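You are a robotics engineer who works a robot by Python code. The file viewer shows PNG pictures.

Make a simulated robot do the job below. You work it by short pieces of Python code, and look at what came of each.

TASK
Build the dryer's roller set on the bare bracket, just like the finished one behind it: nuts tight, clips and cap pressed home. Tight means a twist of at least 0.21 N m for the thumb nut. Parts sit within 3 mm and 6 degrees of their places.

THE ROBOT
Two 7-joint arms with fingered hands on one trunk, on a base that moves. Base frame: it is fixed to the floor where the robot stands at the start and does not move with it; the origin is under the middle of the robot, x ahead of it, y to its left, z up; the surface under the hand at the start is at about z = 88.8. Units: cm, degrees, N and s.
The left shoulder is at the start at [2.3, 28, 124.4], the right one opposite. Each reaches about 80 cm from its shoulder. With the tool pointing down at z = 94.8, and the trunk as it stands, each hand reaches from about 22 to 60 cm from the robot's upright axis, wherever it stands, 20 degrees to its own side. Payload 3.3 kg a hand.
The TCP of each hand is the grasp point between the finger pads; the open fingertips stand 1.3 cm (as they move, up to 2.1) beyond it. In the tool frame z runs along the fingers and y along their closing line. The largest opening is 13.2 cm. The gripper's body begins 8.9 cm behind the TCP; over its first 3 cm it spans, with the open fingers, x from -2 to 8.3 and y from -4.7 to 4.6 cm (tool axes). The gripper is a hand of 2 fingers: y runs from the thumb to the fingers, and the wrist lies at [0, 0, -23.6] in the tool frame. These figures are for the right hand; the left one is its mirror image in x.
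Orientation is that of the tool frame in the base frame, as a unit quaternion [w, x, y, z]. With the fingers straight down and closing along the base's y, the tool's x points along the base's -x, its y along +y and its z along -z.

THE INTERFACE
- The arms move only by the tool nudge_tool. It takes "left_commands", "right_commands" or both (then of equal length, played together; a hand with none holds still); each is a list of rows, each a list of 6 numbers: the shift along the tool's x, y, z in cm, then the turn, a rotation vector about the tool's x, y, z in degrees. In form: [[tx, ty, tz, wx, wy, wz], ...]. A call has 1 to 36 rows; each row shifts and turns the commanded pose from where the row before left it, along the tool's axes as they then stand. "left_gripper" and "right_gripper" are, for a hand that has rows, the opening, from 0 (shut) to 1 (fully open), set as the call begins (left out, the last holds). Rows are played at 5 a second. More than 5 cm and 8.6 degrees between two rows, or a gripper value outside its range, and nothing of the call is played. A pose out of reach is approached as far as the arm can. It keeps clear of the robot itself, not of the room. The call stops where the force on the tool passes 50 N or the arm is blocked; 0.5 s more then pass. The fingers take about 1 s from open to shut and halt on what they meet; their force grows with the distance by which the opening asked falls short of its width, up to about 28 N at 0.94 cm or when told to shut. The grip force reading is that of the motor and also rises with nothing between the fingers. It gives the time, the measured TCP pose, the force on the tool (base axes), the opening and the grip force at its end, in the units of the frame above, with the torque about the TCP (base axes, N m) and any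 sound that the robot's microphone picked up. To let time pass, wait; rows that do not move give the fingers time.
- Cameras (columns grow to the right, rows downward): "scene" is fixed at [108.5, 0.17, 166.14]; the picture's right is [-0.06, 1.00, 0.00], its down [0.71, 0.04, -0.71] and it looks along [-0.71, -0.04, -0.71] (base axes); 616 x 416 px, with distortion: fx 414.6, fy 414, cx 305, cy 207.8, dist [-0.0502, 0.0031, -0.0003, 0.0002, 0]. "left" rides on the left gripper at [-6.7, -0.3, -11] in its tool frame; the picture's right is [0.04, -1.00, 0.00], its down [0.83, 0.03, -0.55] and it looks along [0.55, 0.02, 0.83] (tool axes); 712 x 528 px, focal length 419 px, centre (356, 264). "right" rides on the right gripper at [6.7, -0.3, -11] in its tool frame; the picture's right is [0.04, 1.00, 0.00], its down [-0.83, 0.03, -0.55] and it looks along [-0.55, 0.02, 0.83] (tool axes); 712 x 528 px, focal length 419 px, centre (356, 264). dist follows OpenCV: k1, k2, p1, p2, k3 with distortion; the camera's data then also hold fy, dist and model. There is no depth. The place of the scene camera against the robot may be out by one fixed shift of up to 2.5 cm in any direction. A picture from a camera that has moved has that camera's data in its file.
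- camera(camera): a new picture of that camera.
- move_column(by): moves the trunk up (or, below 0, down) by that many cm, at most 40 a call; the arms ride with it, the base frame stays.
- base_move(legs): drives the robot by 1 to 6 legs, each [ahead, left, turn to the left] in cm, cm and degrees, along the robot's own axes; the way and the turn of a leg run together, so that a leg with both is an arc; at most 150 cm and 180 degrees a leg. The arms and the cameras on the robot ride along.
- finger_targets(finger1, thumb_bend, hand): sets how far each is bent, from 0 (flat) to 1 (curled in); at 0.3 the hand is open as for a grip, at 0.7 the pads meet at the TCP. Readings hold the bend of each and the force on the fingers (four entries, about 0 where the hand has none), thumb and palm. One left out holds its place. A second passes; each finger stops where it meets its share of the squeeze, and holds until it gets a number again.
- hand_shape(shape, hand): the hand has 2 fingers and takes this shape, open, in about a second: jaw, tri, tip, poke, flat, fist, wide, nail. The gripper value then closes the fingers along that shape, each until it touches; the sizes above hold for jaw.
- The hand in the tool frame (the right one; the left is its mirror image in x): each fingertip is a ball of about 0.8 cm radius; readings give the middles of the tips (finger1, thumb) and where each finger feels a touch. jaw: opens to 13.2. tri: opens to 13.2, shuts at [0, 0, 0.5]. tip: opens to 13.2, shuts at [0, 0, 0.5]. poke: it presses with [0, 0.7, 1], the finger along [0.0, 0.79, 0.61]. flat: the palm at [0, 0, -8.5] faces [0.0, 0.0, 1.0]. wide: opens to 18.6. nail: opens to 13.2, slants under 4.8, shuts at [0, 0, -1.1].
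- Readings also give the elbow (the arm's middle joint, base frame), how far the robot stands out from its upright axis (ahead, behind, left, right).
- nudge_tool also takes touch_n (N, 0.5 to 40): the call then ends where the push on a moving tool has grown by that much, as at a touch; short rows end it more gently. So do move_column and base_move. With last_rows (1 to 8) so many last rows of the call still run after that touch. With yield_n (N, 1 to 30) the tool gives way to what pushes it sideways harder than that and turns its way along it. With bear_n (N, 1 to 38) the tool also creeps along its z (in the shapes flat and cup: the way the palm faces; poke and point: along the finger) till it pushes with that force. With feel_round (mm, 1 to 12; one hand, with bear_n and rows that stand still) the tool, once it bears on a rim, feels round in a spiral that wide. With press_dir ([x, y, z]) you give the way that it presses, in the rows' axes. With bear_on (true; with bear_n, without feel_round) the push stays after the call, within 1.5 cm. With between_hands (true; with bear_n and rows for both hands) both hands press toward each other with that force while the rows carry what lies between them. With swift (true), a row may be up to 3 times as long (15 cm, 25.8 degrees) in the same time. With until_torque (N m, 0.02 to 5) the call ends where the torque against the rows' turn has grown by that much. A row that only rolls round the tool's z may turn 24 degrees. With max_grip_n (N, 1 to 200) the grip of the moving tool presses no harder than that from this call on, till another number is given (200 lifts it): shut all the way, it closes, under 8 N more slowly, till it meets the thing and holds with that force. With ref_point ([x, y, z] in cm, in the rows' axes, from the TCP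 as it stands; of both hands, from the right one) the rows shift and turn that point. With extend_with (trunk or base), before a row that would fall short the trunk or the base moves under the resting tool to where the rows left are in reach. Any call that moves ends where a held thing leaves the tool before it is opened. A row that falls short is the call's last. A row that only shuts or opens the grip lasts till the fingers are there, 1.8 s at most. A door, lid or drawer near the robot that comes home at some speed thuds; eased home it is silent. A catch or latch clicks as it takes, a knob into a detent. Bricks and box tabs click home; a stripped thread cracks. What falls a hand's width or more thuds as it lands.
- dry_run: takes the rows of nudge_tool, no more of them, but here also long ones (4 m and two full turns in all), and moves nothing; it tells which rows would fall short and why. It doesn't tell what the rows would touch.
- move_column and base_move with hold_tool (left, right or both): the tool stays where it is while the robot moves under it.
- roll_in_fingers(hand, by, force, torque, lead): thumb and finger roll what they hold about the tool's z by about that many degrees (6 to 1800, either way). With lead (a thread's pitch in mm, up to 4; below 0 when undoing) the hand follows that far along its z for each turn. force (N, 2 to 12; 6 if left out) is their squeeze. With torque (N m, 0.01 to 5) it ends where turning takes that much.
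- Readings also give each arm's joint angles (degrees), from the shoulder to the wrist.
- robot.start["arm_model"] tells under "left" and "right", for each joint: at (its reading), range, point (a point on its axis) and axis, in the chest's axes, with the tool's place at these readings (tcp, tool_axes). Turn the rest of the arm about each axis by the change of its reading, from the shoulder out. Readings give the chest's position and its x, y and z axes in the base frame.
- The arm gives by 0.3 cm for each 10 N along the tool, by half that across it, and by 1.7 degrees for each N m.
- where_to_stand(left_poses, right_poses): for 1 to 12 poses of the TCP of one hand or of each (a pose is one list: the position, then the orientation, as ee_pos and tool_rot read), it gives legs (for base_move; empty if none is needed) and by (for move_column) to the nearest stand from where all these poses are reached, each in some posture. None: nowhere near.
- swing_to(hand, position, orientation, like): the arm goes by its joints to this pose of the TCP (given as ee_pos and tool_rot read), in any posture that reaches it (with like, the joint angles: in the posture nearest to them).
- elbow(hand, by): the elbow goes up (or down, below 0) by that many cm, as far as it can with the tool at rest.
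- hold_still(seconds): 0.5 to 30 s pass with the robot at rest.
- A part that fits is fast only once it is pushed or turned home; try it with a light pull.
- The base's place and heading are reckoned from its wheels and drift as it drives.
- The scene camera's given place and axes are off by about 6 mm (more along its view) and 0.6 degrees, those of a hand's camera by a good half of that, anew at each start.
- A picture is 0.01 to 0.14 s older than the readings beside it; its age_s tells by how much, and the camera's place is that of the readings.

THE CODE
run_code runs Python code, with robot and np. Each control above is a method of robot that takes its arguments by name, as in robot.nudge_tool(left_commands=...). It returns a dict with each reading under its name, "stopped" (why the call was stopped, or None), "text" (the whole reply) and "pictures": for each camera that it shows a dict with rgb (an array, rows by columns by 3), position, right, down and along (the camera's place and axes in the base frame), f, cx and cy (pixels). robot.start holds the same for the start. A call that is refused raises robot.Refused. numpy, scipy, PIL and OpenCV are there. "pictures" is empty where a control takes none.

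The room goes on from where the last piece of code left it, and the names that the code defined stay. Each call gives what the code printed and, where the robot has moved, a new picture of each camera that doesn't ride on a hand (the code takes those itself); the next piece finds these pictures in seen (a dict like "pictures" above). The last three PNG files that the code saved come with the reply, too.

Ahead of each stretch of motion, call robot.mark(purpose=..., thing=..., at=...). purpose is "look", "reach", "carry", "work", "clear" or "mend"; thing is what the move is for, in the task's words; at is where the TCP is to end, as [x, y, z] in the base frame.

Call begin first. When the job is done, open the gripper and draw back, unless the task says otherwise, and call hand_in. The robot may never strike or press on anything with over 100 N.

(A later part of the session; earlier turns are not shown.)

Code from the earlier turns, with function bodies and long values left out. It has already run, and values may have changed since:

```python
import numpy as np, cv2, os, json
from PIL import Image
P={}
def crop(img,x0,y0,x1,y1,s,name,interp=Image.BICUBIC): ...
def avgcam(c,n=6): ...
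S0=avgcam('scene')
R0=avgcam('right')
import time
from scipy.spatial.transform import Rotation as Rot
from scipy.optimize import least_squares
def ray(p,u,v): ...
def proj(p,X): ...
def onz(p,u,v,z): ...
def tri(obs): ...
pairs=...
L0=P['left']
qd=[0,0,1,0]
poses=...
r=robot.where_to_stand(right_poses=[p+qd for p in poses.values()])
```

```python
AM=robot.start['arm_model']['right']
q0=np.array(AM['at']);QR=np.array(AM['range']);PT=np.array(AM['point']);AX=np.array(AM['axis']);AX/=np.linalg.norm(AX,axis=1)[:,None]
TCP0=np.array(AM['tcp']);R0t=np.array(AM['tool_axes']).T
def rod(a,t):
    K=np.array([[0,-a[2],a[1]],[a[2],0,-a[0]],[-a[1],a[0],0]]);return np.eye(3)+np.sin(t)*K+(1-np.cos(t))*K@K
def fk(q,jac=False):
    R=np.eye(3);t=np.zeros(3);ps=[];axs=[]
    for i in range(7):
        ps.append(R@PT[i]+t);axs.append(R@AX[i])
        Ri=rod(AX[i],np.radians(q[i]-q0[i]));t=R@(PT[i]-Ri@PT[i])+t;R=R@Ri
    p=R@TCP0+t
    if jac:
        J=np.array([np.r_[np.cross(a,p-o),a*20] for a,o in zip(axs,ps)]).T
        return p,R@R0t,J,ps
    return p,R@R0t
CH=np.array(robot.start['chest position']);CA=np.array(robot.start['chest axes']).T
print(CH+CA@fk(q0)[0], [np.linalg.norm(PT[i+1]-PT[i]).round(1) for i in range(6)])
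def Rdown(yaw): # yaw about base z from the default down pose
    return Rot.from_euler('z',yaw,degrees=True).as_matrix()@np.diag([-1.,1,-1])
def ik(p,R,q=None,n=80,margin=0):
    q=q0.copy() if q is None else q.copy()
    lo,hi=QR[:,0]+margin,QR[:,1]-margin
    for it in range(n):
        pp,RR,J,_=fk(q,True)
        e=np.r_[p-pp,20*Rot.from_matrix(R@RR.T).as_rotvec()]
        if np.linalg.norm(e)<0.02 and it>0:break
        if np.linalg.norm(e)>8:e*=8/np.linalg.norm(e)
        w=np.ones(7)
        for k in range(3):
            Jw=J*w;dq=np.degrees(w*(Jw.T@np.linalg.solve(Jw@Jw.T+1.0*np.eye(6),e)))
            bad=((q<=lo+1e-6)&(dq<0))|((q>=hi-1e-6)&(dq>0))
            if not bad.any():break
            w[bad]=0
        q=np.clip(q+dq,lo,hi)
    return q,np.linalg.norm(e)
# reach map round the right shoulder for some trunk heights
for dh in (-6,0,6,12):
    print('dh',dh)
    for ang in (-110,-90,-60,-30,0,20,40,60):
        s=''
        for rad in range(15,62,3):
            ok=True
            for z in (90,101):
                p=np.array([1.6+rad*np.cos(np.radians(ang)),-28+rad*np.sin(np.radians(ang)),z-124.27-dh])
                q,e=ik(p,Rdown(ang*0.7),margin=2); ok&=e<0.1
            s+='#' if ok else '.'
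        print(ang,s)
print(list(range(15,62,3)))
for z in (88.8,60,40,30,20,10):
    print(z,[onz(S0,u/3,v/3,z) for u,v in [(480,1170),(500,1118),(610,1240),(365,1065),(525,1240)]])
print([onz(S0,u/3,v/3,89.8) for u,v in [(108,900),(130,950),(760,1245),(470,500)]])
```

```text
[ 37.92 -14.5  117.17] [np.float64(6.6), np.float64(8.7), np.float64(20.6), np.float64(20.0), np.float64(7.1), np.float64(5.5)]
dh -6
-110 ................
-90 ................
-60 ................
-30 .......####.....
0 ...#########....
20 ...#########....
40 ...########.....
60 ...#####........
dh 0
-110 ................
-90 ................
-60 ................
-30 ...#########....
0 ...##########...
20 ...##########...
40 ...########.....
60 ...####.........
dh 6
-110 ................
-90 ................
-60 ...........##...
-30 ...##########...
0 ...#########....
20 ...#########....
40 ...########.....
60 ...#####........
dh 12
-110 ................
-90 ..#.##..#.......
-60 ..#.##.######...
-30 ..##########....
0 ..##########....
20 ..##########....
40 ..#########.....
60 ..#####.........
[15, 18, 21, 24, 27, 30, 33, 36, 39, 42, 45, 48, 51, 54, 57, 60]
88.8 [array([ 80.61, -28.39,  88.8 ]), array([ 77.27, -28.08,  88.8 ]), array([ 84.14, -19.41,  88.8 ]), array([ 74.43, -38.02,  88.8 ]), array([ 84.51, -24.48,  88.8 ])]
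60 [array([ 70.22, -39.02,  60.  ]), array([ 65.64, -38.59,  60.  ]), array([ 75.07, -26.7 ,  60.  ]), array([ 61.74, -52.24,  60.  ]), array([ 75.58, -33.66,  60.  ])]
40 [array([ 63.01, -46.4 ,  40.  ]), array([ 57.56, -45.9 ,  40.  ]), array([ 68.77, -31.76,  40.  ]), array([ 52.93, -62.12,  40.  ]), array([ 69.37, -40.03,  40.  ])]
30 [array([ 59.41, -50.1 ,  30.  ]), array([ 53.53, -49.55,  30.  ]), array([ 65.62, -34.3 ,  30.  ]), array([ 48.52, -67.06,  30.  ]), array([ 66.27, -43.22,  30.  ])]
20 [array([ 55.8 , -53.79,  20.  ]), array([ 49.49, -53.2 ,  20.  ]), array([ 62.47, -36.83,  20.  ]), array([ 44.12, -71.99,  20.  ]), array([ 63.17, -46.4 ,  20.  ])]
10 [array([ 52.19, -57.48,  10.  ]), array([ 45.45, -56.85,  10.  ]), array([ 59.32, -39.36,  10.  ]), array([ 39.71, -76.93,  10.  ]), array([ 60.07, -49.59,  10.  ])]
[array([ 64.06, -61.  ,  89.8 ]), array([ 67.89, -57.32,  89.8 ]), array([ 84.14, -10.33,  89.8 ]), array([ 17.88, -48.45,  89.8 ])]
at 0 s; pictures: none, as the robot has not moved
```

```python
def Rq(q): return Rot.from_quat([q[1],q[2],q[3],q[0]]).as_matrix()
def qR(R):
    x,y,z,w=Rot.from_matrix(R).as_quat(); return [float(w),float(x),float(y),float(z)]
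pc=np.array(robot.start['right_ee_pos']);Rc=Rq(robot.start['right_tool_rot'])
def row_to(pc,Rc,p,R):
    return [float(a) for a in np.r_[Rc.T@(np.array(p)-pc),np.degrees(Rot.from_matrix(Rc.T@R).as_rotvec())]]
for p,yaw in [([56,-20,94],0),([50,-20,94],0),([37,5.5,91],20),([48.6,-0.5,91],20),([45,14,91],30),([26,-33.4,93],0),([33,-40,100],0),([30.3,-20.3,93],0)]:
    r=robot.dry_run(right_commands=[row_to(pc,Rc,p,Rdown(yaw))])
    print(p,r['text'])
    q,e=ik(CA.T@(np.array(p)-CH),CA.T@Rdown(yaw),n=300); print('   mine',q,e)
print(r.keys())
```

```text
[56, -20, 94] right hand would fall short: row 1 (row 1: joint 3 at its end (1 is at the shoulder); short by 3.4 cm and 0.0 degrees; another posture of the arm reaches the last pose; with extend_with the robot looks for a place from which the rows are in reach)
right fingertips at the last pose, as now bent (base frame): [[55.9, -12.6, 93.6], [55.8, -27.4, 93.6]]
   mine [  91.49  -12.22 -147.     11.23  -68.7    58.05   36.91] 2.3715835163247614
[50, -20, 94] every row is in reach
right fingertips at the last pose, as now bent (base frame): [[49.9, -12.6, 93.6], [49.8, -27.4, 93.6]]
   mine [ 105.16    4.99 -130.13   58.16  -62.84   32.     55.89] 0.016898959972935144
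[37, 5.5, 91] right hand would fall short: row 1 (row 1: the arm would meet the robot's body; short by 8.1 cm and 5.0 degrees; no clear posture reaches the last pose from here; it does with the base 7.1 cm ahead and 7.1 to the left; it does with the tool turned by [14.0, 5.0, 0.0] degrees about the base axes; with extend_with the robot looks for a place from which the rows are in reach)
right fingertips at the last pose, as now bent (base frame): [[34.4, 12.5, 90.6], [39.4, -1.4, 90.6]]
   mine [ 91.05 -23.   -99.47  52.74 -80.4    5.65  56.32] 0.8744652523691031
[48.6, -0.5, 91] right hand would fall short: row 1 (row 1: the arm would meet the robot's body; short by 8.0 cm and 5.0 degrees; no clear posture reaches the last pose from here; it does with the base 10.0 cm ahead and 0.0 to the left; it does with the tool turned by [14.0, -6.0, 0.0] degrees about the base axes; with extend_with the robot looks for a place from which the rows are in reach)
right fingertips at the last pose, as now bent (base frame): [[46.0, 6.4, 90.6], [51.0, -7.5, 90.6]]
   mine [ 102.37  -23.   -147.     46.19  -37.88   45.42   68.46] 1.7002923284193296
[45, 14, 91] right hand would fall short: row 1 (row 1: the arm would meet the robot's body; short by 22.6 cm and 17.0 degrees; no clear posture reaches the last pose from here; it does with the base 14.1 cm ahead and 14.1 to the left; it does with the tool turned by [29.0, -8.0, 0.0] degrees about the base axes; with extend_with the robot looks for a place from which the rows are in reach)
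right fingertips at the last pose, as now bent (base frame): [[41.2, 20.4, 90.6], [48.6, 7.6, 90.6]]
   mine [ 102.27  -23.   -147.     50.9   -12.17   42.48   77.72] 8.0
[26, -33.4, 93] every row is in reach
right fingertips at the last pose, as now bent (base frame): [[25.8, -26.0, 92.6], [25.8, -40.8, 92.6]]
   mine [ 109.96   58.17 -117.49  137.85  -75.21   -1.4    77.1 ] 0.003945302884058224
[33, -40, 100] every row is in reach
right fingertips at the last pose, as now bent (base frame): [[32.8, -32.6, 99.6], [32.8, -47.4, 99.6]]
   mine [ 126.32   59.94 -123.24  115.62  -81.13   14.53   51.76] 0.00016642088161804487
[30.3, -20.3, 93] every row is in reach
right fingertips at the last pose, as now bent (base frame): [[30.2, -12.9, 92.6], [30.1, -27.7, 92.6]]
   mine [ 106.31   27.26 -112.79  125.18  -69.51    2.5    95.62] 0.0025020966038874107
dict_keys(['stopped', 'text', 'every row is in reach', 'right fingertips at the last pose, as now bent (base frame)', 'pictures'])
at 0 s; pictures: scene
```

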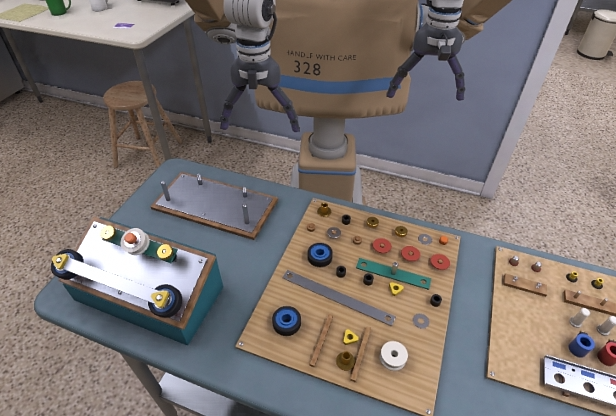

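```python
import re
SH=np.array([2.3,-28.])
def test(ang,rad,z,yaw=None):
    p=np.r_[SH+rad*np.array([np.cos(np.radians(ang)),np.sin(np.radians(ang))]),z]
    yaw=ang*0.6 if yaw is None else yaw
    R=Rdown(yaw); a2=ang/2
    pm=np.r_[SH+max(32,min(rad,40))*np.array([np.cos(np.radians(a2)),np.sin(np.radians(a2))]),z+10]
    ph=p+[0,0,7]
    rows=[row_to(pc,Rc,pm,Rdown(yaw/2)),row_to(pm,Rdown(yaw/2),ph,R),row_to(ph,R,p,R)]
    r=robot.dry_run(right_commands=rows); return r['text']
t=time.time()
MAP={}
rads=list(range(14,57,3))
for z in (90,):
  print('z',z,rads)
  for ang in (-110,-95,-80,-60,-30,0,15,25,35,45):
    s=''
    for rad in rads:
        tx=test(ang,rad,z); MAP[z,ang,rad]=tx
        s+=' # ' if tx.startswith('every') else (' o ' if 'another posture' in tx else (' b ' if 'body' in tx else ' . '))
    print('%5d'%ang,s,round(time.time()-t))
```

```text
z 90 [14, 17, 20, 23, 26, 29, 32, 35, 38, 41, 44, 47, 50, 53, 56]
 -110  .  .  o  o  o  o  o  o  o  o  o  o  o  o  .  4
  -95  .  .  .  o  o  o  o  o  o  o  o  o  o  o  .  7
  -80  .  .  .  o  o  o  o  o  o  o  o  o  o  o  .  10
  -60  .  .  .  o  o  o  o  o  o  o  o  o  #  o  .  13
  -30  .  .  .  #  #  #  #  #  #  #  #  #  #  o  .  16
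    0  .  .  .  #  #  #  #  #  #  #  #  #  #  o  .  18
   15  .  .  .  #  #  #  #  #  #  #  #  #  #  o  .  20
   25  .  .  .  #  #  #  #  #  #  #  #  #  #  b  b  22
   35  .  .  .  #  #  #  #  #  #  #  #  #  b  b  b  25
   45  .  .  .  o  #  #  #  #  #  #  b  b  b  b  b  28
at 0 s; pictures: scene
```

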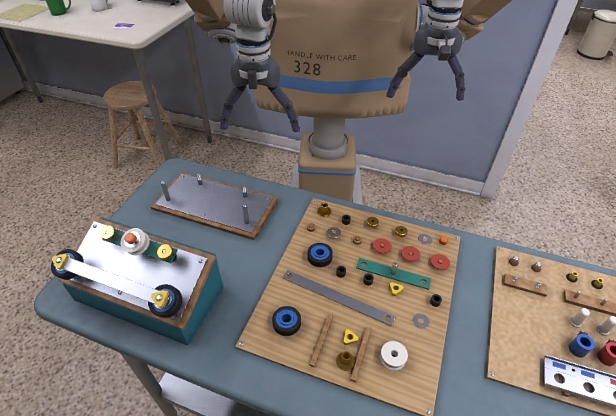

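```python
for k in [(90,-60,32),(90,-80,32),(90,0,20),(90,0,53),(90,-30,17),(90,45,44)]: print(k,MAP[k].split('\n')[0])
t=time.time()
rads=list(range(14,55,3))
for z,yf in ((90,0.0),(80,0.6),(72,0.6)):
  print('z',z,yf,rads)
  for ang in (-95,-80,-60,-45,0,25,35,45,55):
    s=''
    for rad in rads:
        tx=test(ang,rad,z,ang*yf); MAP[z,ang,rad,yf]=tx
        s+=' # ' if tx.startswith('every') else (' o ' if 'another posture' in tx else (' b ' if 'body' in tx else ' . '))
    print('%5d'%ang,s,round(time.time()-t))
```

```text
(90, -60, 32) right hand would fall short: row 2, 3 (row 2: joint 3, 5 at its end (1 is at the shoulder); short by 13.3 cm and 15.0 degrees; another posture of the arm reaches the last pose; with extend_with the robot looks for a place from which the rows are in reach)
(90, -80, 32) right hand would fall short: row 1, 2, 3 (row 1: joint 3, 5 at its end (1 is at the shoulder); short by 3.7 cm and 2.0 degrees; another posture of the arm reaches the last pose; with extend_with the robot looks for a place from which the rows are in reach)
(90, 0, 20) right hand would fall short: row 2, 3 (row 2: joint 3, 4 at its end (1 is at the shoulder); short by 3.1 cm and 0.0 degrees; the last pose is in reach with the trunk moved by 5.0 cm; with extend_with the robot looks for a place from which the rows are in reach)
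(90, 0, 53) right hand would fall short: row 2, 3 (row 2: joint 3 at its end (1 is at the shoulder); short by 1.0 cm and 0.0 degrees; another posture of the arm reaches the last pose; with extend_with the robot looks for a place from which the rows are in reach)
(90, -30, 17) right hand would fall short: row 2, 3 (row 2: joint 4 at its end (1 is at the shoulder); short by 7.2 cm and 4.0 degrees; the last pose is in reach with the trunk moved by 5.0 cm; with extend_with the robot looks for a place from which the rows are in reach)
(90, 45, 44) right hand would fall short: row 2, 3 (row 2: the arm would meet the robot's body; short by 2.2 cm and 2.0 degrees; the last pose is in reach with the trunk moved by -25.0 cm; with extend_with the robot looks for a place from which the rows are in reach)
z 90 0.0 [14, 17, 20, 23, 26, 29, 32, 35, 38, 41, 44, 47, 50, 53]
  -95  .  .  .  o  o  o  o  o  o  o  o  o  o  o  3
  -80  .  .  .  o  o  o  o  o  o  o  o  o  o  o  6
  -60  .  .  .  o  o  o  o  o  o  o  o  o  #  o  9
  -45  .  .  .  o  o  o  o  o  #  #  #  #  #  o  12
    0  .  .  .  #  #  #  #  #  #  #  #  #  #  o  13
   25  .  .  .  #  #  #  #  #  #  #  #  #  #  b  15
   35  .  .  .  #  #  #  #  #  #  #  #  #  b  b  18
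   45  .  .  .  o  #  #  #  #  #  #  b  b  b  b  21
   55  .  .  b  b  o  o  #  #  b  b  b  b  b  b  24
z 80 0.6 [14, 17, 20, 23, 26, 29, 32, 35, 38, 41, 44, 47, 50, 53]
  -95  o  o  #  #  #  #  #  #  #  #  #  #  o  .  28
  -80  o  o  #  #  #  #  #  #  #  #  #  #  #  .  30
  -60  o  o  #  #  #  #  #  #  #  #  #  #  #  .  33
  -45  o  o  #  #  #  #  #  #  #  #  #  #  #  .  35
    0  o  o  #  #  #  #  #  #  #  #  #  #  #  .  37
   25  o  o  #  #  #  #  #  #  #  #  #  #  o  b  39
   35  .  o  #  #  #  #  #  #  #  #  #  b  b  b  41
   45  .  o  #  #  #  #  #  #  #  o  b  b  b  b  44
   55  .  b  b  b  #  #  #  o  b  b  b  b  b  b  49
z 72 0.6 [14, 17, 20, 23, 26, 29, 32, 35, 38, 41, 44, 47, 50, 53]
  -95  #  #  #  #  #  #  #  #  #  #  #  #  .  .  51
  -80  #  #  #  #  #  #  #  #  #  #  #  #  .  .  53
  -60  #  #  #  #  #  #  #  #  #  #  #  #  .  .  56
  -45  #  #  #  #  #  #  #  #  #  #  #  #  .  .  59
    0  #  #  #  #  #  #  #  #  #  #  #  #  .  .  61
   25  #  #  #  #  #  #  #  #  #  #  #  b  b  b  63
   35  #  #  #  #  #  #  #  #  #  #  b  b  b  b  65
   45  o  #  #  #  #  #  #  #  #  b  b  b  b  b  68
   55  b  b  b  b  #  #  #  b  b  b  b  b  b  b  73
at 0 s; pictures: scene
```

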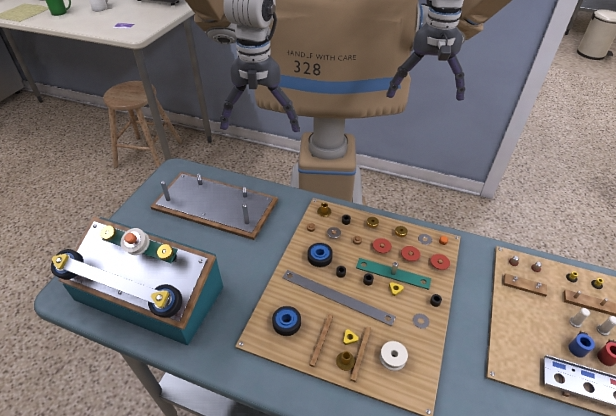

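```python
from scipy.interpolate import CubicSpline, PchipInterpolator
from scipy.spatial.transform import Slerp
import pickle
ST=dict(robot.start); LOG=[]; PICS={}
def upd(r,show=True):
    global ST
    ST={**ST,**{k:v for k,v in r.items() if k!='pictures'}}; LOG.append({k:v for k,v in r.items() if k!='pictures'})
    if show: print('t',r.get('time'),'p',r.get('right_ee_pos'),'yaw %.1f tilt %.1f'%yawtilt(),'F',r.get('right_force'),'w',r.get('right_width'),'g',r.get('right_grasp_force'),'stop:',r.get('stopped'))
    return r
def cur(): return np.array(ST['right_ee_pos'],float),Rq(ST['right_tool_rot'])
def yawtilt():
    p,R=cur(); return np.degrees(np.arctan2(-R[0,1],R[1,1])),np.degrees(np.arccos(np.clip(-R[2,2],-1,1)))
def path_rows(pts,R1=None,step=3.5,astep=7.0,start=None,rotfrac=(0,1),nmin=2):
    p0,Rs=cur() if start is None else start
    R1=Rs if R1 is None else R1
    Pn=np.array([p0]+[np.array(p,float) for p in pts])
    d=np.r_[0,np.cumsum(np.maximum(np.linalg.norm(np.diff(Pn,axis=0),axis=1),1e-3))]
    f=PchipInterpolator(d,Pn); ss=np.linspace(0,d[-1],400); dense=f(ss)
    L=np.r_[0,np.cumsum(np.linalg.norm(np.diff(dense,axis=0),axis=1)+1e-9)]
    rv=Rot.from_matrix(Rs.T@R1).as_rotvec(); ang=np.degrees(np.linalg.norm(rv))
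    n=int(max(nmin,np.ceil(L[-1]/step*1.3),np.ceil(ang/astep*1.3/(rotfrac[1]-rotfrac[0]))))
    while True:
        u=(np.arange(n)+.5)/n; w=np.minimum(1,np.minimum(u,1-u)/0.25+0.08); s=np.r_[0,np.cumsum(w)]/w.sum()
        ps=np.array([[np.interp(a*L[-1],L,dense[:,k]) for k in range(3)] for a in s])
        sr=np.clip((s-rotfrac[0])/(rotfrac[1]-rotfrac[0]),0,1)
        Rr=[Rs@Rot.from_rotvec(rv*a).as_matrix() for a in sr]
        rows=[row_to(ps[i],Rr[i],ps[i+1],Rr[i+1]) for i in range(n)]
        A=np.array(rows)
        if np.linalg.norm(A[:,:3],axis=1).max()<4.9 and np.linalg.norm(A[:,3:],axis=1).max()<8.4: return rows
        n+=1
def go(pts,R1=None,grip=None,check=True,step=3.5,rotfrac=(0,1),nmin=2,**kw):
    rows=path_rows(pts,R1,step=step,rotfrac=rotfrac,nmin=nmin)
    if check:
        t=robot.dry_run(right_commands=rows)['text']
        if not t.startswith('every'): raise RuntimeError(t)
    if grip is not None: kw['right_gripper']=float(grip)
    return upd(robot.nudge_tool(right_commands=rows,**kw))
def snap(name,n=4,cam='right'):
    acc=0
    for i in range(n):
        r=robot.camera(camera=cam); p=r['pictures'][cam]; acc=acc+p['rgb'].astype(np.float32)
    p=dict(p); p['rgb']=(acc/n).round().astype(np.uint8)
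    if 'right_ee_pos' in r: upd(r,False)
    p['tcp'],p['R']=cur(); p['tips']=ST.get('right_fingertips'); p['base']=ST.get('robot x, y, heading'); p['w']=ST.get('right_width')
    PICS[name]=p; return p
def show(p,name='v.png',s=2):
    Image.fromarray(p['rgb']).resize((int(p['rgb'].shape[1]*s),int(p['rgb'].shape[0]*s)),Image.BICUBIC).save(name)
snap('r0')
robot.mark(purpose='look',thing='finished roller set',at=[36,-29,117])
r=go([[36,-29,117]],Rdown(0))
print(r['text'])
p=snap('r1'); show(p)
```

```text
t 2.4 p [35.77, -28.71, 117.22] yaw 0.1 tilt 0.1 F [0.0, 0.4, -0.1] w 13.17 g 0.1 stop: None
time: 2.4
left_ee_pos: [28.22, 20.16, 119.85]
left_tool_rot: [-0.001, -0.001, 1.0, 0.0]
left_force: [-0.4, 0.3, 0.3]
left_wrist_torque: [-0.02, 0.01, 0.04]
left_width: 13.16
left_grasp_force: 0.0
left_shape: jaw
left_bend: [0.3, 0.3]
left_finger forces: [0.0, 0.0, 0.0, 0.0, 0.0, 0.0]
left_fingertips: [[0.07, 7.39, 0.5], [-0.06, -7.58, 0.48]]
left_joint angles: [148.8, 27.6, -101.3, 115.2, -83.7, 53.0, -94.6]
left_elbow: [17.18, 39.18, 147.13]
right_ee_pos: [35.77, -28.71, 117.22]
right_tool_rot: [-0.001, -0.001, 1.0, 0.0]
right_force: [0.0, 0.4, -0.1]
right_wrist_torque: [-0.01, 0.03, -0.02]
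right_width: 13.17
right_grasp_force: 0.1
right_shape: jaw
right_bend: [0.3, 0.3]
right_finger forces: [0.0, 0.0, 0.1, 0.0, 0.0, 0.0]
right_fingertips: [[0.0, 7.37, 0.58], [0.05, -7.36, 0.52]]
right_joint angles: [151.5, 29.3, -129.4, 102.8, -77.1, 48.1, 60.5]
right_elbow: [16.89, -40.22, 146.5]
right joints allow a turn about the tool's z of: [110.0, -240.0]
trunk travel left (down, up): [-52.5, 23.6]
robot x, y, heading: [-0.24, -0.02, -0.1]
stands out: [40.7, 28.0, 45.1, 47.7]
chest position: [0.68, -0.04, 124.34]
chest axes: [[0.9998, 0.0, -0.0176], [0.0, 1.0, 0.0003], [0.0176, -0.0003, 0.9998]]
at 2 s; pictures: scene, v.png
```

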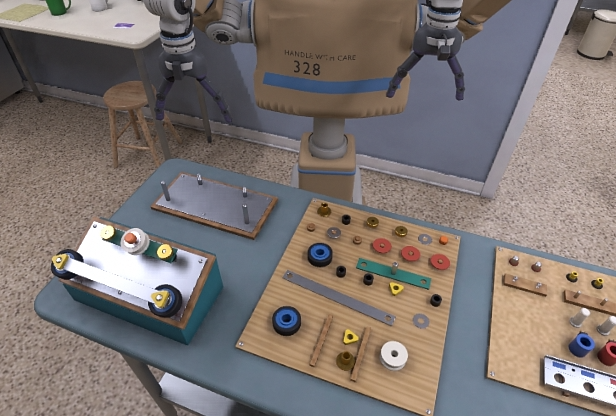

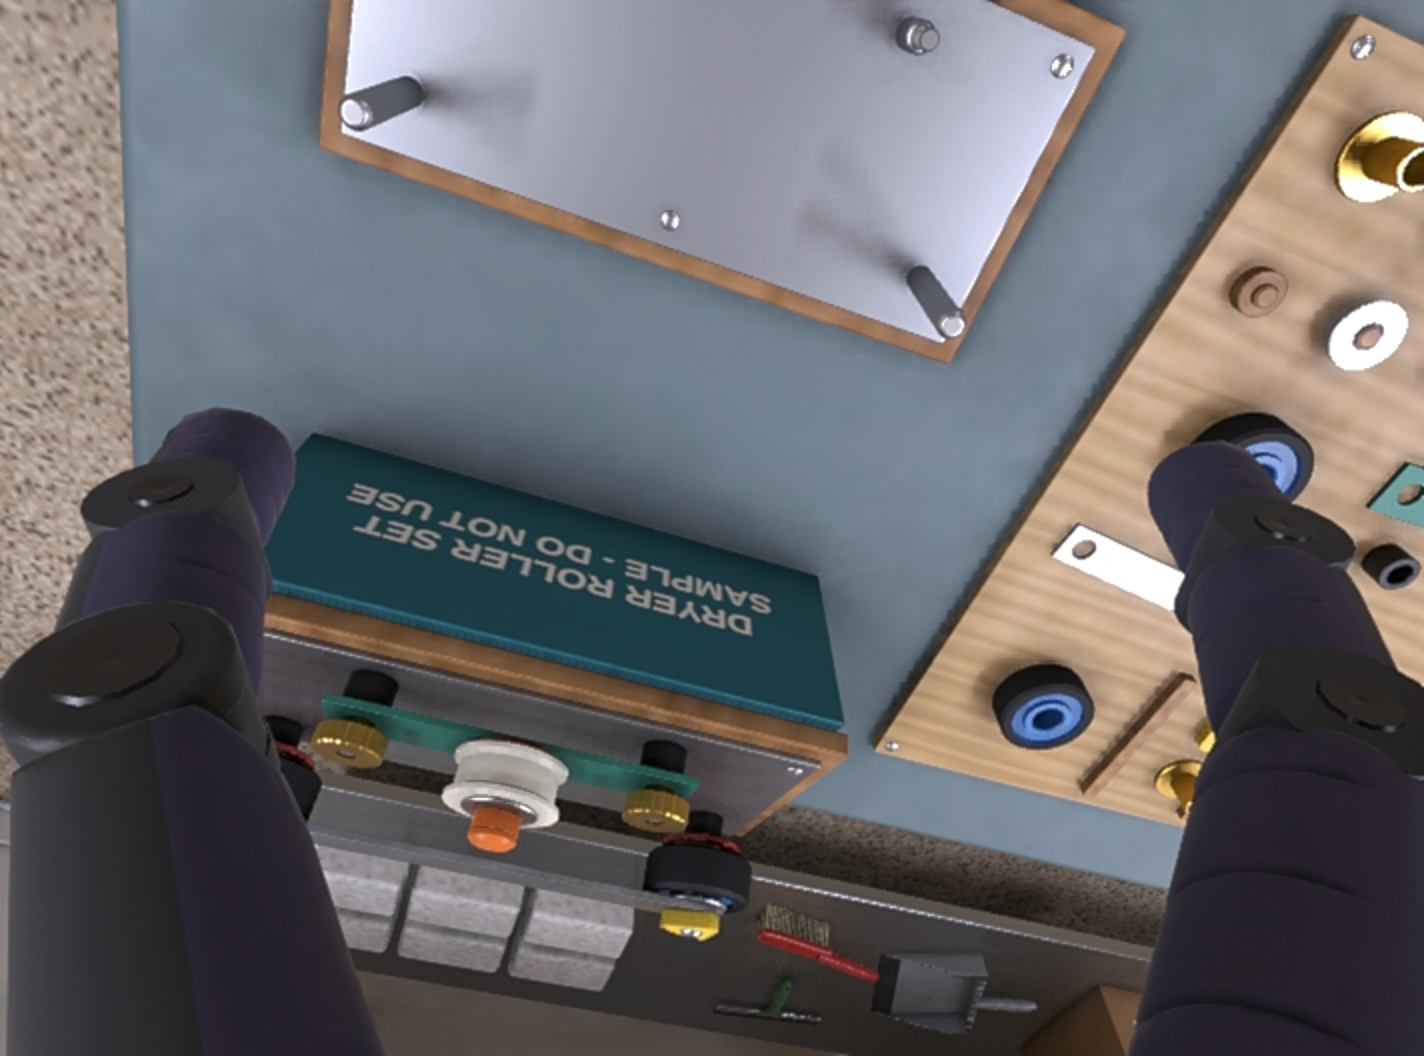

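```python
p=snap('r1',10)
im=p['rgb']
g=(255*(im/255.)**0.7).astype(np.uint8)
Image.fromarray(g[325:485,120:390][::-1,::-1]).resize((270*6,160*6),Image.LANCZOS).save('a.png')
crop(im,420,0,560,60,10,'b.png',Image.LANCZOS)
crop(L0['rgb'],320,0,600,230,5,'c.png')
```

```text
at 2 s; pictures: a.png, b.png, c.png
```

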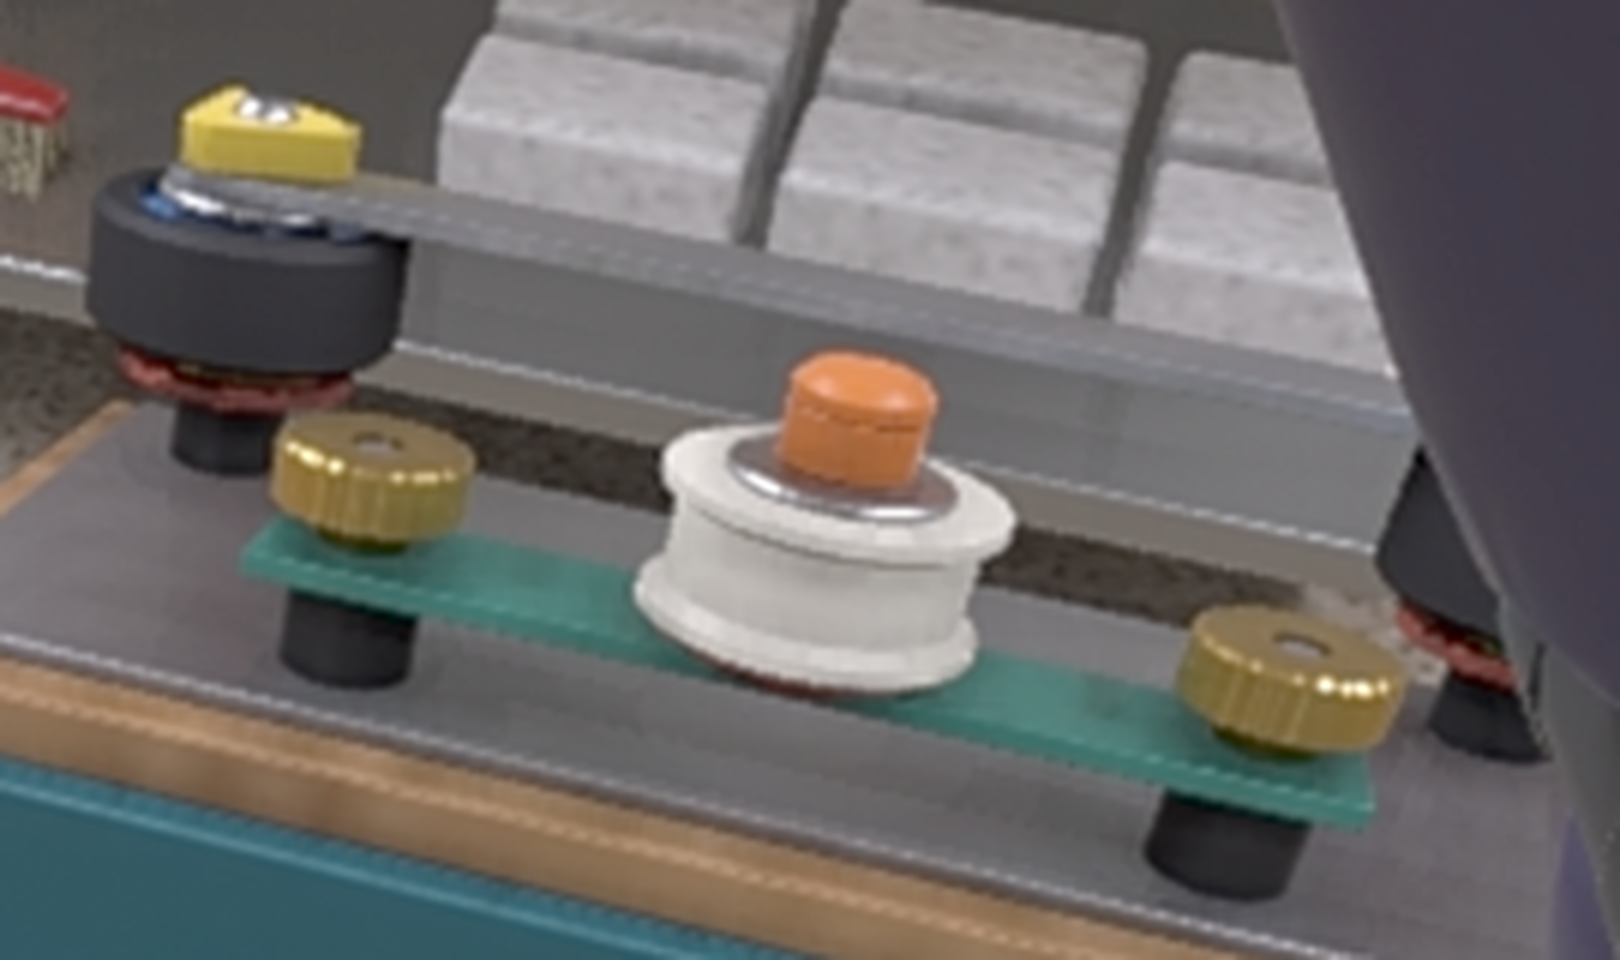

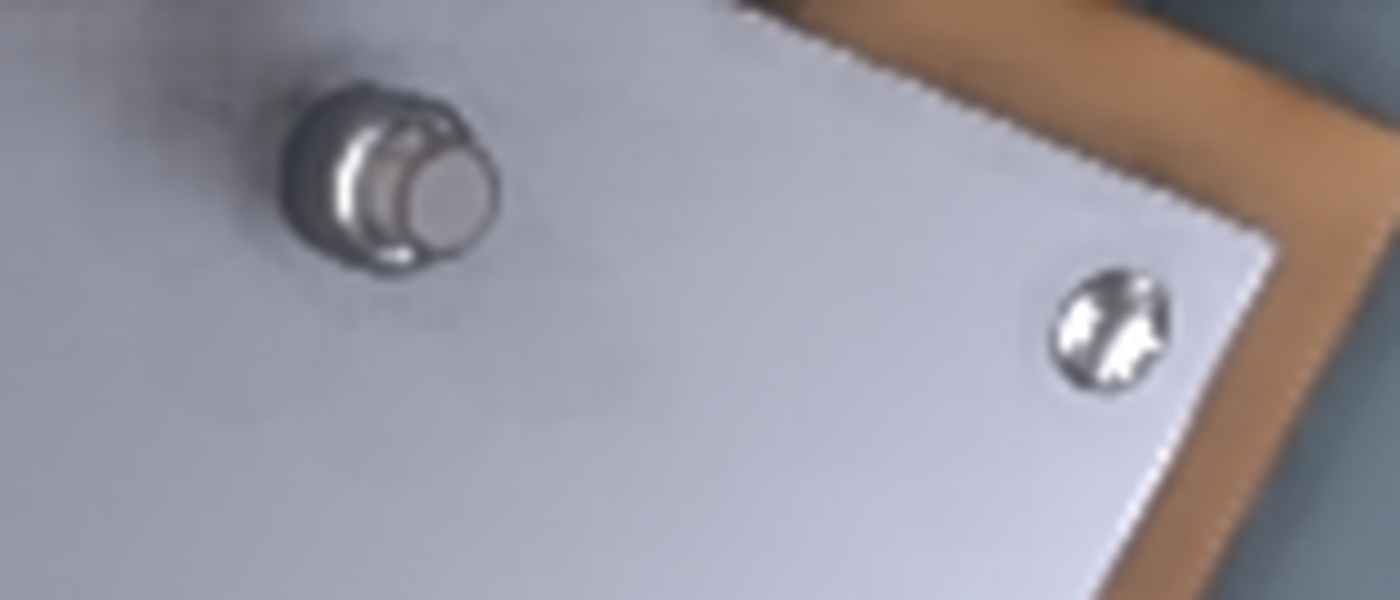

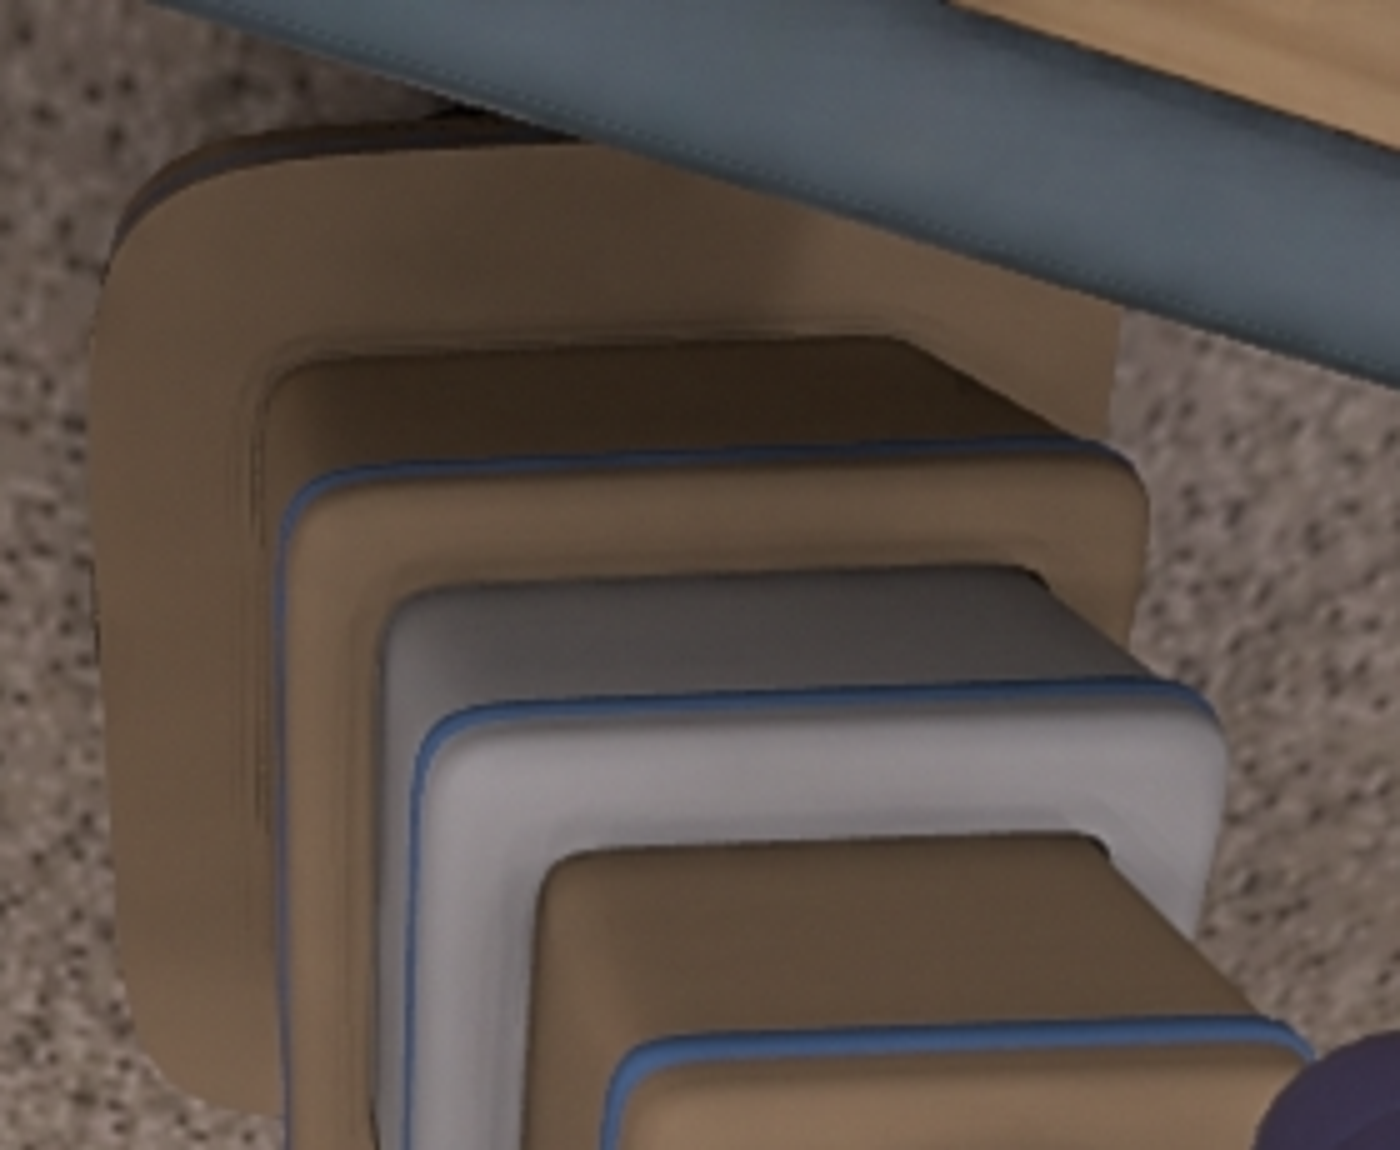

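```python
r0,r1=PICS['r0'],PICS['r1']
print(r1['position'],r1['tcp'],r1['R'].T@(r1['position']-r1['tcp']), r0['R'].T@(r0['position']-r0['tcp']))
obs={k:{'S':(a[0]-.5,a[1]-.5),'r0':(b[0]-.5,b[1]-.5)} for k,(a,b) in pairs.items()}
def add(k,c,u,v,s=2): obs.setdefault(k,{})[c]=(u/s-.5,v/s-.5)
add('postL_top','r1',952,324);add('screw','r1',669,219);add('w1','r1',1368,336);add('strapA','r1',1084,549);add('roll2','r1',1045,717);add('armA','r1',1410,493)
add('postA','r1',353,111);add('postA','S',140+204/9,160+201/9,1)
add('studB','r1',420+450/10,20,1);add('studB','S',140+941/9,160+252/9,1)
add('scr2','r1',420+1110/10,33,1);add('scr2','S',140+1148/9,160+349/9,1)
add('bs1','r1',1363,46);add('bs1','S',230+510/6,190+65/6,1)
add('bs2','r1',892,746);add('bs2','S',230+65/6,190+922/6,1);add('bs2','r0',339,357,1)
add('peg0','r1',1265,293);add('peg0','r0',340+497/3.5,399/3.5,1);add('peg0','S',230+487/6,190+213/6,1)
add('bs3','r0',340+833/3.5,1455/3.5,1);add('bs3','S',230+1190/6,190+1329/6,1)
keys=list(obs)
def adj(p,d):
    q=dict(p);Rm=Rot.from_rotvec(np.radians(d[3:])).as_matrix()
    q['position']=np.array(p['position'])+d[:3]
    for k in('right','down','along'):q[k]=Rm@np.array(p[k])
    return q
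def res(x):
    cams={'S':adj(S0,x[:6]),'r0':adj(r0,x[6:12]),'r1':adj(r1,x[6:12])};X=x[12:].reshape(-1,3);e=[]
    for k,Xk in zip(keys,X):
        for c,uv in obs[k].items(): e+=list((proj(cams[c],Xk)[0]-uv)/0.6)
    e+=list(x[:3]/1.5)+list(x[3:6]/0.4)+list(x[6:9]/0.2)+list(x[9:12]/0.2)
    return np.array(e)
X0=np.array([tri([({'S':S0,'r0':r0,'r1':r1}[c],*uv) for c,uv in obs[k].items()])[0] for k in keys])
sol=least_squares(res,np.r_[np.zeros(12),X0.ravel()],loss='soft_l1');print(sol.x[:12],np.sqrt(np.mean(sol.fun**2)))
for k,Xk in zip(keys,sol.x[12:].reshape(-1,3)):print(k,Xk)
SC=adj(S0,sol.x[:6])
```

```text
[ 29.12 -29.02 128.05] [ 35.77 -28.71 117.22] [  6.67  -0.3  -10.82] [  6.86  -0.21 -10.97]
[ 1.09 -0.28 -0.34  0.01 -0.22  0.26 -0.02  0.    0.01  0.07  0.02  0.02] 0.3407357938648828
bush1top [34.44 -0.05 91.53]
sp1 [37.47  5.49 90.51]
nut1 [38.18 12.14 90.37]
w1 [42.11  2.55 89.85]
red1 [45.63 14.11 89.81]
roll1 [49.29 -0.58 91.01]
strapA [55.19 -7.15 89.4 ]
strapB [64.63 14.15 89.22]
armA [51.    9.6  89.13]
armB [54.95 22.81 89.06]
roll2 [66.9  -6.72 90.95]
pulley [73.1  14.56 90.78]
clip2 [69.5   6.23 89.68]
postL_top [ 40.26 -19.18  95.95]
postL_bot [ 40.13 -19.32  89.71]
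screw [ 38.14 -30.65  89.93]
postA [ 33.56 -41.3   96.08]
studB [ 30.8  -21.09  92.74]
scr2 [ 31.61 -15.06  90.  ]
bs1 [30.47 -2.63 88.84]
bs2 [ 72.04 -15.27  88.94]
peg0 [40.34 -3.18 89.86]
bs3 [82.87 20.15 88.83]
at 2 s; pictures: none, as the robot has not moved
```

```python
for i in range(3):
    r=robot.camera(camera='right'); print(r['text'][:600]); p=r['pictures']['right']; print([ (k,np.array(p[k]).tolist()) for k in p if k!='rgb'])
print(r.keys())
print([(k,np.array(r0[k]).tolist()) for k in ('position','right','down','along','tcp')])
```

```text
taken
[('position', [29.12, -29.02, 128.05]), ('right', [-0.0406, 0.9992, -0.0031]), ('down', [0.8325, 0.0355, 0.5529]), ('along', [0.5525, 0.0199, -0.8333]), ('f', 418.8), ('cx', 356.0), ('cy', 264.0), ('age_s', 0.019)]
taken
[('position', [29.12, -29.02, 128.05]), ('right', [-0.0406, 0.9992, -0.0031]), ('down', [0.8325, 0.0355, 0.5529]), ('along', [0.5525, 0.0199, -0.8333]), ('f', 418.8), ('cx', 356.0), ('cy', 264.0), ('age_s', 0.019)]
taken
[('position', [29.12, -29.02, 128.05]), ('right', [-0.0406, 0.9992, -0.0031]), ('down', [0.8325, 0.0355, 0.5529]), ('along', [0.5525, 0.0199, -0.8333]), ('f', 418.8), ('cx', 356.0), ('cy', 264.0), ('age_s', 0.019)]
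dict_keys(['stopped', 'text', 'taken', 'pictures'])
[('position', [31.52, -14.7, 128.0]), ('right', [-0.0403, 0.9992, 0.0003]), ('down', [0.833, 0.0335, 0.5522]), ('along', [0.5517, 0.0225, -0.8338]), ('tcp', [38.36, -14.48, 117.02])]
at 2 s; pictures: none, as the robot has not moved
```

```python
def sc6(u,v,z): return onz(SC,230+u/6-.5,190+v/6-.5,z)
ZB=88.8
PARTS={'bush1':sc6(567,90,ZB+2.6),'sp1':sc6(698,163,ZB+1.6),'nut1':sc6(857,185,ZB+1.5),'nut2':sc6(1028,240,ZB+1.5),'w2':sc6(1171,295,ZB+.15),'cap':sc6(1283,292,ZB+1.4),
'w1':sc6(624,255,ZB+1),'red1':sc6(913,334,ZB+1),'red2':sc6(1085,381,ZB+1),'red3':sc6(1262,431,ZB+1),'roll1':sc6(540,370,ZB+2.2),'sp2':sc6(667,473,ZB+1.6),'sp3':sc6(832,519,ZB+1.6),'sp4':sc6(1240,645,ZB+1.6),
'arm':sc6(982,497,ZB+.3),'clip1':sc6(996,586,ZB+.8),'strap':sc6(653,640,ZB+.3),'w3':sc6(1146,787,ZB+.15),'roll2':sc6(340,765,ZB+2.2),'clip2':sc6(720,881,ZB+.8),'bush2':sc6(700,990,ZB+2.6),'pulley':sc6(987,982,ZB+2.1)}
TG={'postA':np.array([33.56,-41.3,96.0]),'postB':np.array([40.26,-19.18,96.0]),'studB':np.array([30.8,-21.09,92.7]),'studA':onz(SC,140+530/9-.5,160+135/9-.5,92.7)}
TG['pin']=(TG['studA']+TG['studB'])/2+[0,0,2]
TH=np.radians(-16.9);NV=np.array([np.cos(TH),np.sin(TH)]);AV=np.array([-np.sin(TH),np.cos(TH)])
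for k,v in {**PARTS,**TG}.items(): print(k,v,'table n,a',round(v[:2]@NV,1),round(v[:2]@AV,1))
pc,Rc=cur()
def stand(s,a,phi):
    th=np.radians(phi)+TH;Rz=np.array([[np.cos(th),-np.sin(th)],[np.sin(th),np.cos(th)]])
    c=s*NV+a*AV-Rz@SH
    return c,th,Rz
def chk(p,st,dh,zs,yf=0.6,yaw=None):
    c,th,Rz=st;q=Rz.T@(np.array(p[:2])-c);d=q-SH;ang=np.degrees(np.arctan2(d[1],d[0]));rad=np.linalg.norm(d)
    yw=ang*yf if yaw is None else yaw-np.degrees(th)
    pm=np.r_[SH+32*np.array([1,0]),103-dh];a2=np.radians(ang/2)
    pm2=np.r_[SH+(32+rad)/2*np.array([np.cos(a2),np.sin(a2)]),102-dh]
    W=[(pc,Rc),(pm,Rdown(0)),(pm2,Rdown(yw/2))]+[(np.r_[q,z-dh],Rdown(yw)) for z in zs]
    tx=robot.dry_run(right_commands=[row_to(*W[i],*W[i+1]) for i in range(len(W)-1)])['text']
    m=re.search(r'short by ([\d.]+)',tx)
    return round(rad),round(ang),'ok' if tx.startswith('every') else tx.split('short:')[1][:70]
for (s,a,phi),dh in [((16,6,25),15),((16.5,6,25),13)]:
    st=stand(s,a,phi);print('stand',st[0],np.degrees(st[1]),'corner',s+16.4*np.cos(np.radians(phi))-14*np.sin(np.radians(phi))+10)
    for k,v in PARTS.items(): print(' ',k,chk(v,st,dh,[97,90.3]))
    for k,v in TG.items(): print(' ',k,chk(v,st,dh,[101,91.5]))
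```

```text
bush1 [34.43 -0.02 91.4 ] table n,a 32.9 10.0
sp1 [37.41  5.59 90.4 ] table n,a 34.2 16.2
nut1 [38.17 12.19 90.3 ] table n,a 33.0 22.8
nut2 [40.82 19.01 90.3 ] table n,a 33.5 30.1
w2 [42.26 24.9  88.95] table n,a 33.2 36.1
cap [42.92 29.03 90.2 ] table n,a 32.6 40.3
w1 [42.21  2.59 89.8 ] table n,a 39.6 14.8
red1 [45.68 14.08 89.8 ] table n,a 39.6 26.8
red2 [47.66 20.64 89.8 ] table n,a 39.6 33.6
red3 [49.72 27.18 89.8 ] table n,a 39.7 40.5
roll1 [49.38 -0.58 91.  ] table n,a 47.4 13.8
sp2 [53.52  4.34 90.4 ] table n,a 49.9 19.7
sp3 [55.24 10.41 90.4 ] table n,a 49.8 26.0
sp4 [59.84 24.65 90.4 ] table n,a 50.1 41.0
arm [52.95 16.3  89.1 ] table n,a 45.9 31.0
clip1 [57.29 16.37 89.6 ] table n,a 50.1 32.3
strap [60.01  3.95 89.1 ] table n,a 56.3 21.2
w3 [64.85 20.98 88.95] table n,a 55.9 38.9
roll2 [66.83 -6.64 91.  ] table n,a 65.9 13.1
clip2 [69.55  6.21 89.6 ] table n,a 64.7 26.2
bush2 [74.27  5.4  91.4 ] table n,a 69.5 26.8
pulley [73.24 14.52 90.9 ] table n,a 65.9 35.2
postA [ 33.56 -41.3   96.  ] table n,a 44.1 -29.8
postB [ 40.26 -19.18  96.  ] table n,a 44.1 -6.6
studB [ 30.8  -21.09  92.7 ] table n,a 35.6 -11.2
studA [ 26.32 -34.34  92.7 ] table n,a 35.2 -25.2
pin [ 28.56 -27.71  94.7 ] table n,a 35.4 -18.2
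stand [10.83 28.49] 8.100000000000001 corner 34.946792043031266
  bush1 (17, -12, 'ok')
  sp1 (21, 4, 'ok')
  nut1 (24, 20, 'ok')
  nut2 (30, 29, 'ok')
  w2 (35, 35, 'ok')
  cap (38, 39, 'ok')
  w1 (25, -5, 'ok')
  red1 (31, 16, 'ok')
  red2 (36, 24, 'ok')
  red3 (42, 31, 'ok')
  roll1 (32, -11, 'ok')
  sp2 (37, -3, 'ok')
  sp3 (39, 6, 'ok')
  sp4 (49, 21, " row 4 (row 4: the arm would meet the robot's body; short by 2.6 cm an")
  arm (39, 15, 'ok')
  clip1 (43, 13, 'ok')
  strap (43, -4, 'ok')
  w3 (52, 14, ' row 3, 4 (row 3: joint 3 at its end (1 is at the shoulder); short by ')
  roll2 (50, -17, ' row 4 (row 4: joint 3 at its end (1 is at the shoulder); short by 4.3')
  clip2 (53, -3, ' row 3, 4 (row 3: joint 3 at its end (1 is at the shoulder); short by ')
  bush2 (57, -4, ' row 3, 4 (row 3: joint 3 at its end (1 is at the shoulder); short by ')
  pulley (58, 5, ' row 3, 4 (row 3: joint 3 at its end (1 is at the shoulder); short by ')
  postA (45, -77, 'ok')
  postB (31, -49, 'ok')
  studB (26, -66, 'ok')
  studA (37, -83, 'ok')
  pin (31, -76, 'ok')
stand [11.31 28.34] 8.100000000000001 corner 35.446792043031266
  bush1 (17, -11, 'ok')
  sp1 (20, 5, 'ok')
  nut1 (24, 20, 'ok')
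  nut2 (29, 30, 'ok')
  w2 (34, 36, 'ok')
  cap (38, 40, 'ok')
  w1 (25, -4, 'ok')
  red1 (31, 17, 'ok')
  red2 (36, 25, 'ok')
  red3 (42, 31, 'ok')
  roll1 (32, -11, 'ok')
  sp2 (36, -3, 'ok')
  sp3 (39, 6, 'ok')
  sp4 (48, 21, 'ok')
  arm (39, 15, 'ok')
  clip1 (43, 13, 'ok')
  strap (43, -4, 'ok')
  w3 (51, 15, ' row 4 (row 4: joint 3 at its end (1 is at the shoulder); short by 6.7')
  roll2 (50, -17, ' row 4 (row 4: joint 3 at its end (1 is at the shoulder); short by 1.1')
  clip2 (52, -2, ' row 3, 4 (row 3: joint 3 at its end (1 is at the shoulder); short by ')
  bush2 (57, -4, ' row 3, 4 (row 3: joint 3 at its end (1 is at the shoulder); short by ')
  pulley (57, 6, ' row 3, 4 (row 3: joint 3 at its end (1 is at the shoulder); short by ')
  postA (45, -77, 'ok')
  postB (30, -50, 'ok')
  studB (26, -67, 'ok')
  studA (36, -84, 'ok')
  pin (31, -77, 'ok')
at 2 s; pictures: scene
```

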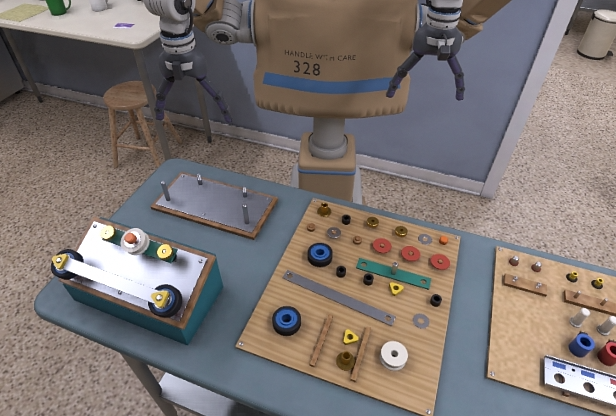

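```python
for (s,a,phi),dh in [((17.3,6,27),14),((17.3,5.5,27),13)]:
    st=stand(s,a,phi);print('stand',st[0],np.degrees(st[1]))
    for k in ['bush1','sp1','cap','red3','sp4','roll2']: print(' ',k,chk(PARTS[k],st,dh,[97,90.3]))
    for k,v in TG.items(): print(' ',k,chk(v,st,dh,[102,91.5]))
robot.mark(purpose='reach',thing='first spacer',at=[36,-29,131])
r=upd(robot.move_column(by=14))
print(r['chest position'])
p=snap('r2',6); show(p); print(p['position'],p['tcp'])
```

```text
stand [11.12 27.87] 10.100000000000001
  bush1 (16, -13, 'ok')
  sp1 (20, 4, 'ok')
  cap (38, 39, 'ok')
  red3 (41, 30, 'ok')
  sp4 (48, 20, 'ok')
  roll2 (49, -19, 'ok')
  postA (45, -80, 'ok')
  postB (30, -52, 'ok')
  studB (25, -70, 'ok')
  studA (36, -87, 'ok')
  pin (30, -80, 'ok')
stand [10.98 27.4 ] 10.100000000000001
  bush1 (16, -11, 'ok')
  sp1 (20, 5, 'ok')
  cap (38, 39, 'ok')
  red3 (42, 30, 'ok')
  sp4 (48, 20, 'ok')
  roll2 (49, -18, 'ok')
  postA (44, -80, 'ok')
  postB (29, -51, 'ok')
  studB (25, -69, 'ok')
  studA (36, -87, 'ok')
  pin (30, -80, 'ok')
t 4.5 p [35.86, -29.02, 131.0] yaw 0.1 tilt 0.3 F [-0.4, -0.1, -0.5] w 13.17 g 0.1 stop: None
[0.42, -0.1, 138.18]
[ 29.12 -29.32 141.84] [ 35.86 -29.02 131.  ]
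at 5 s; pictures: scene, v.png
```

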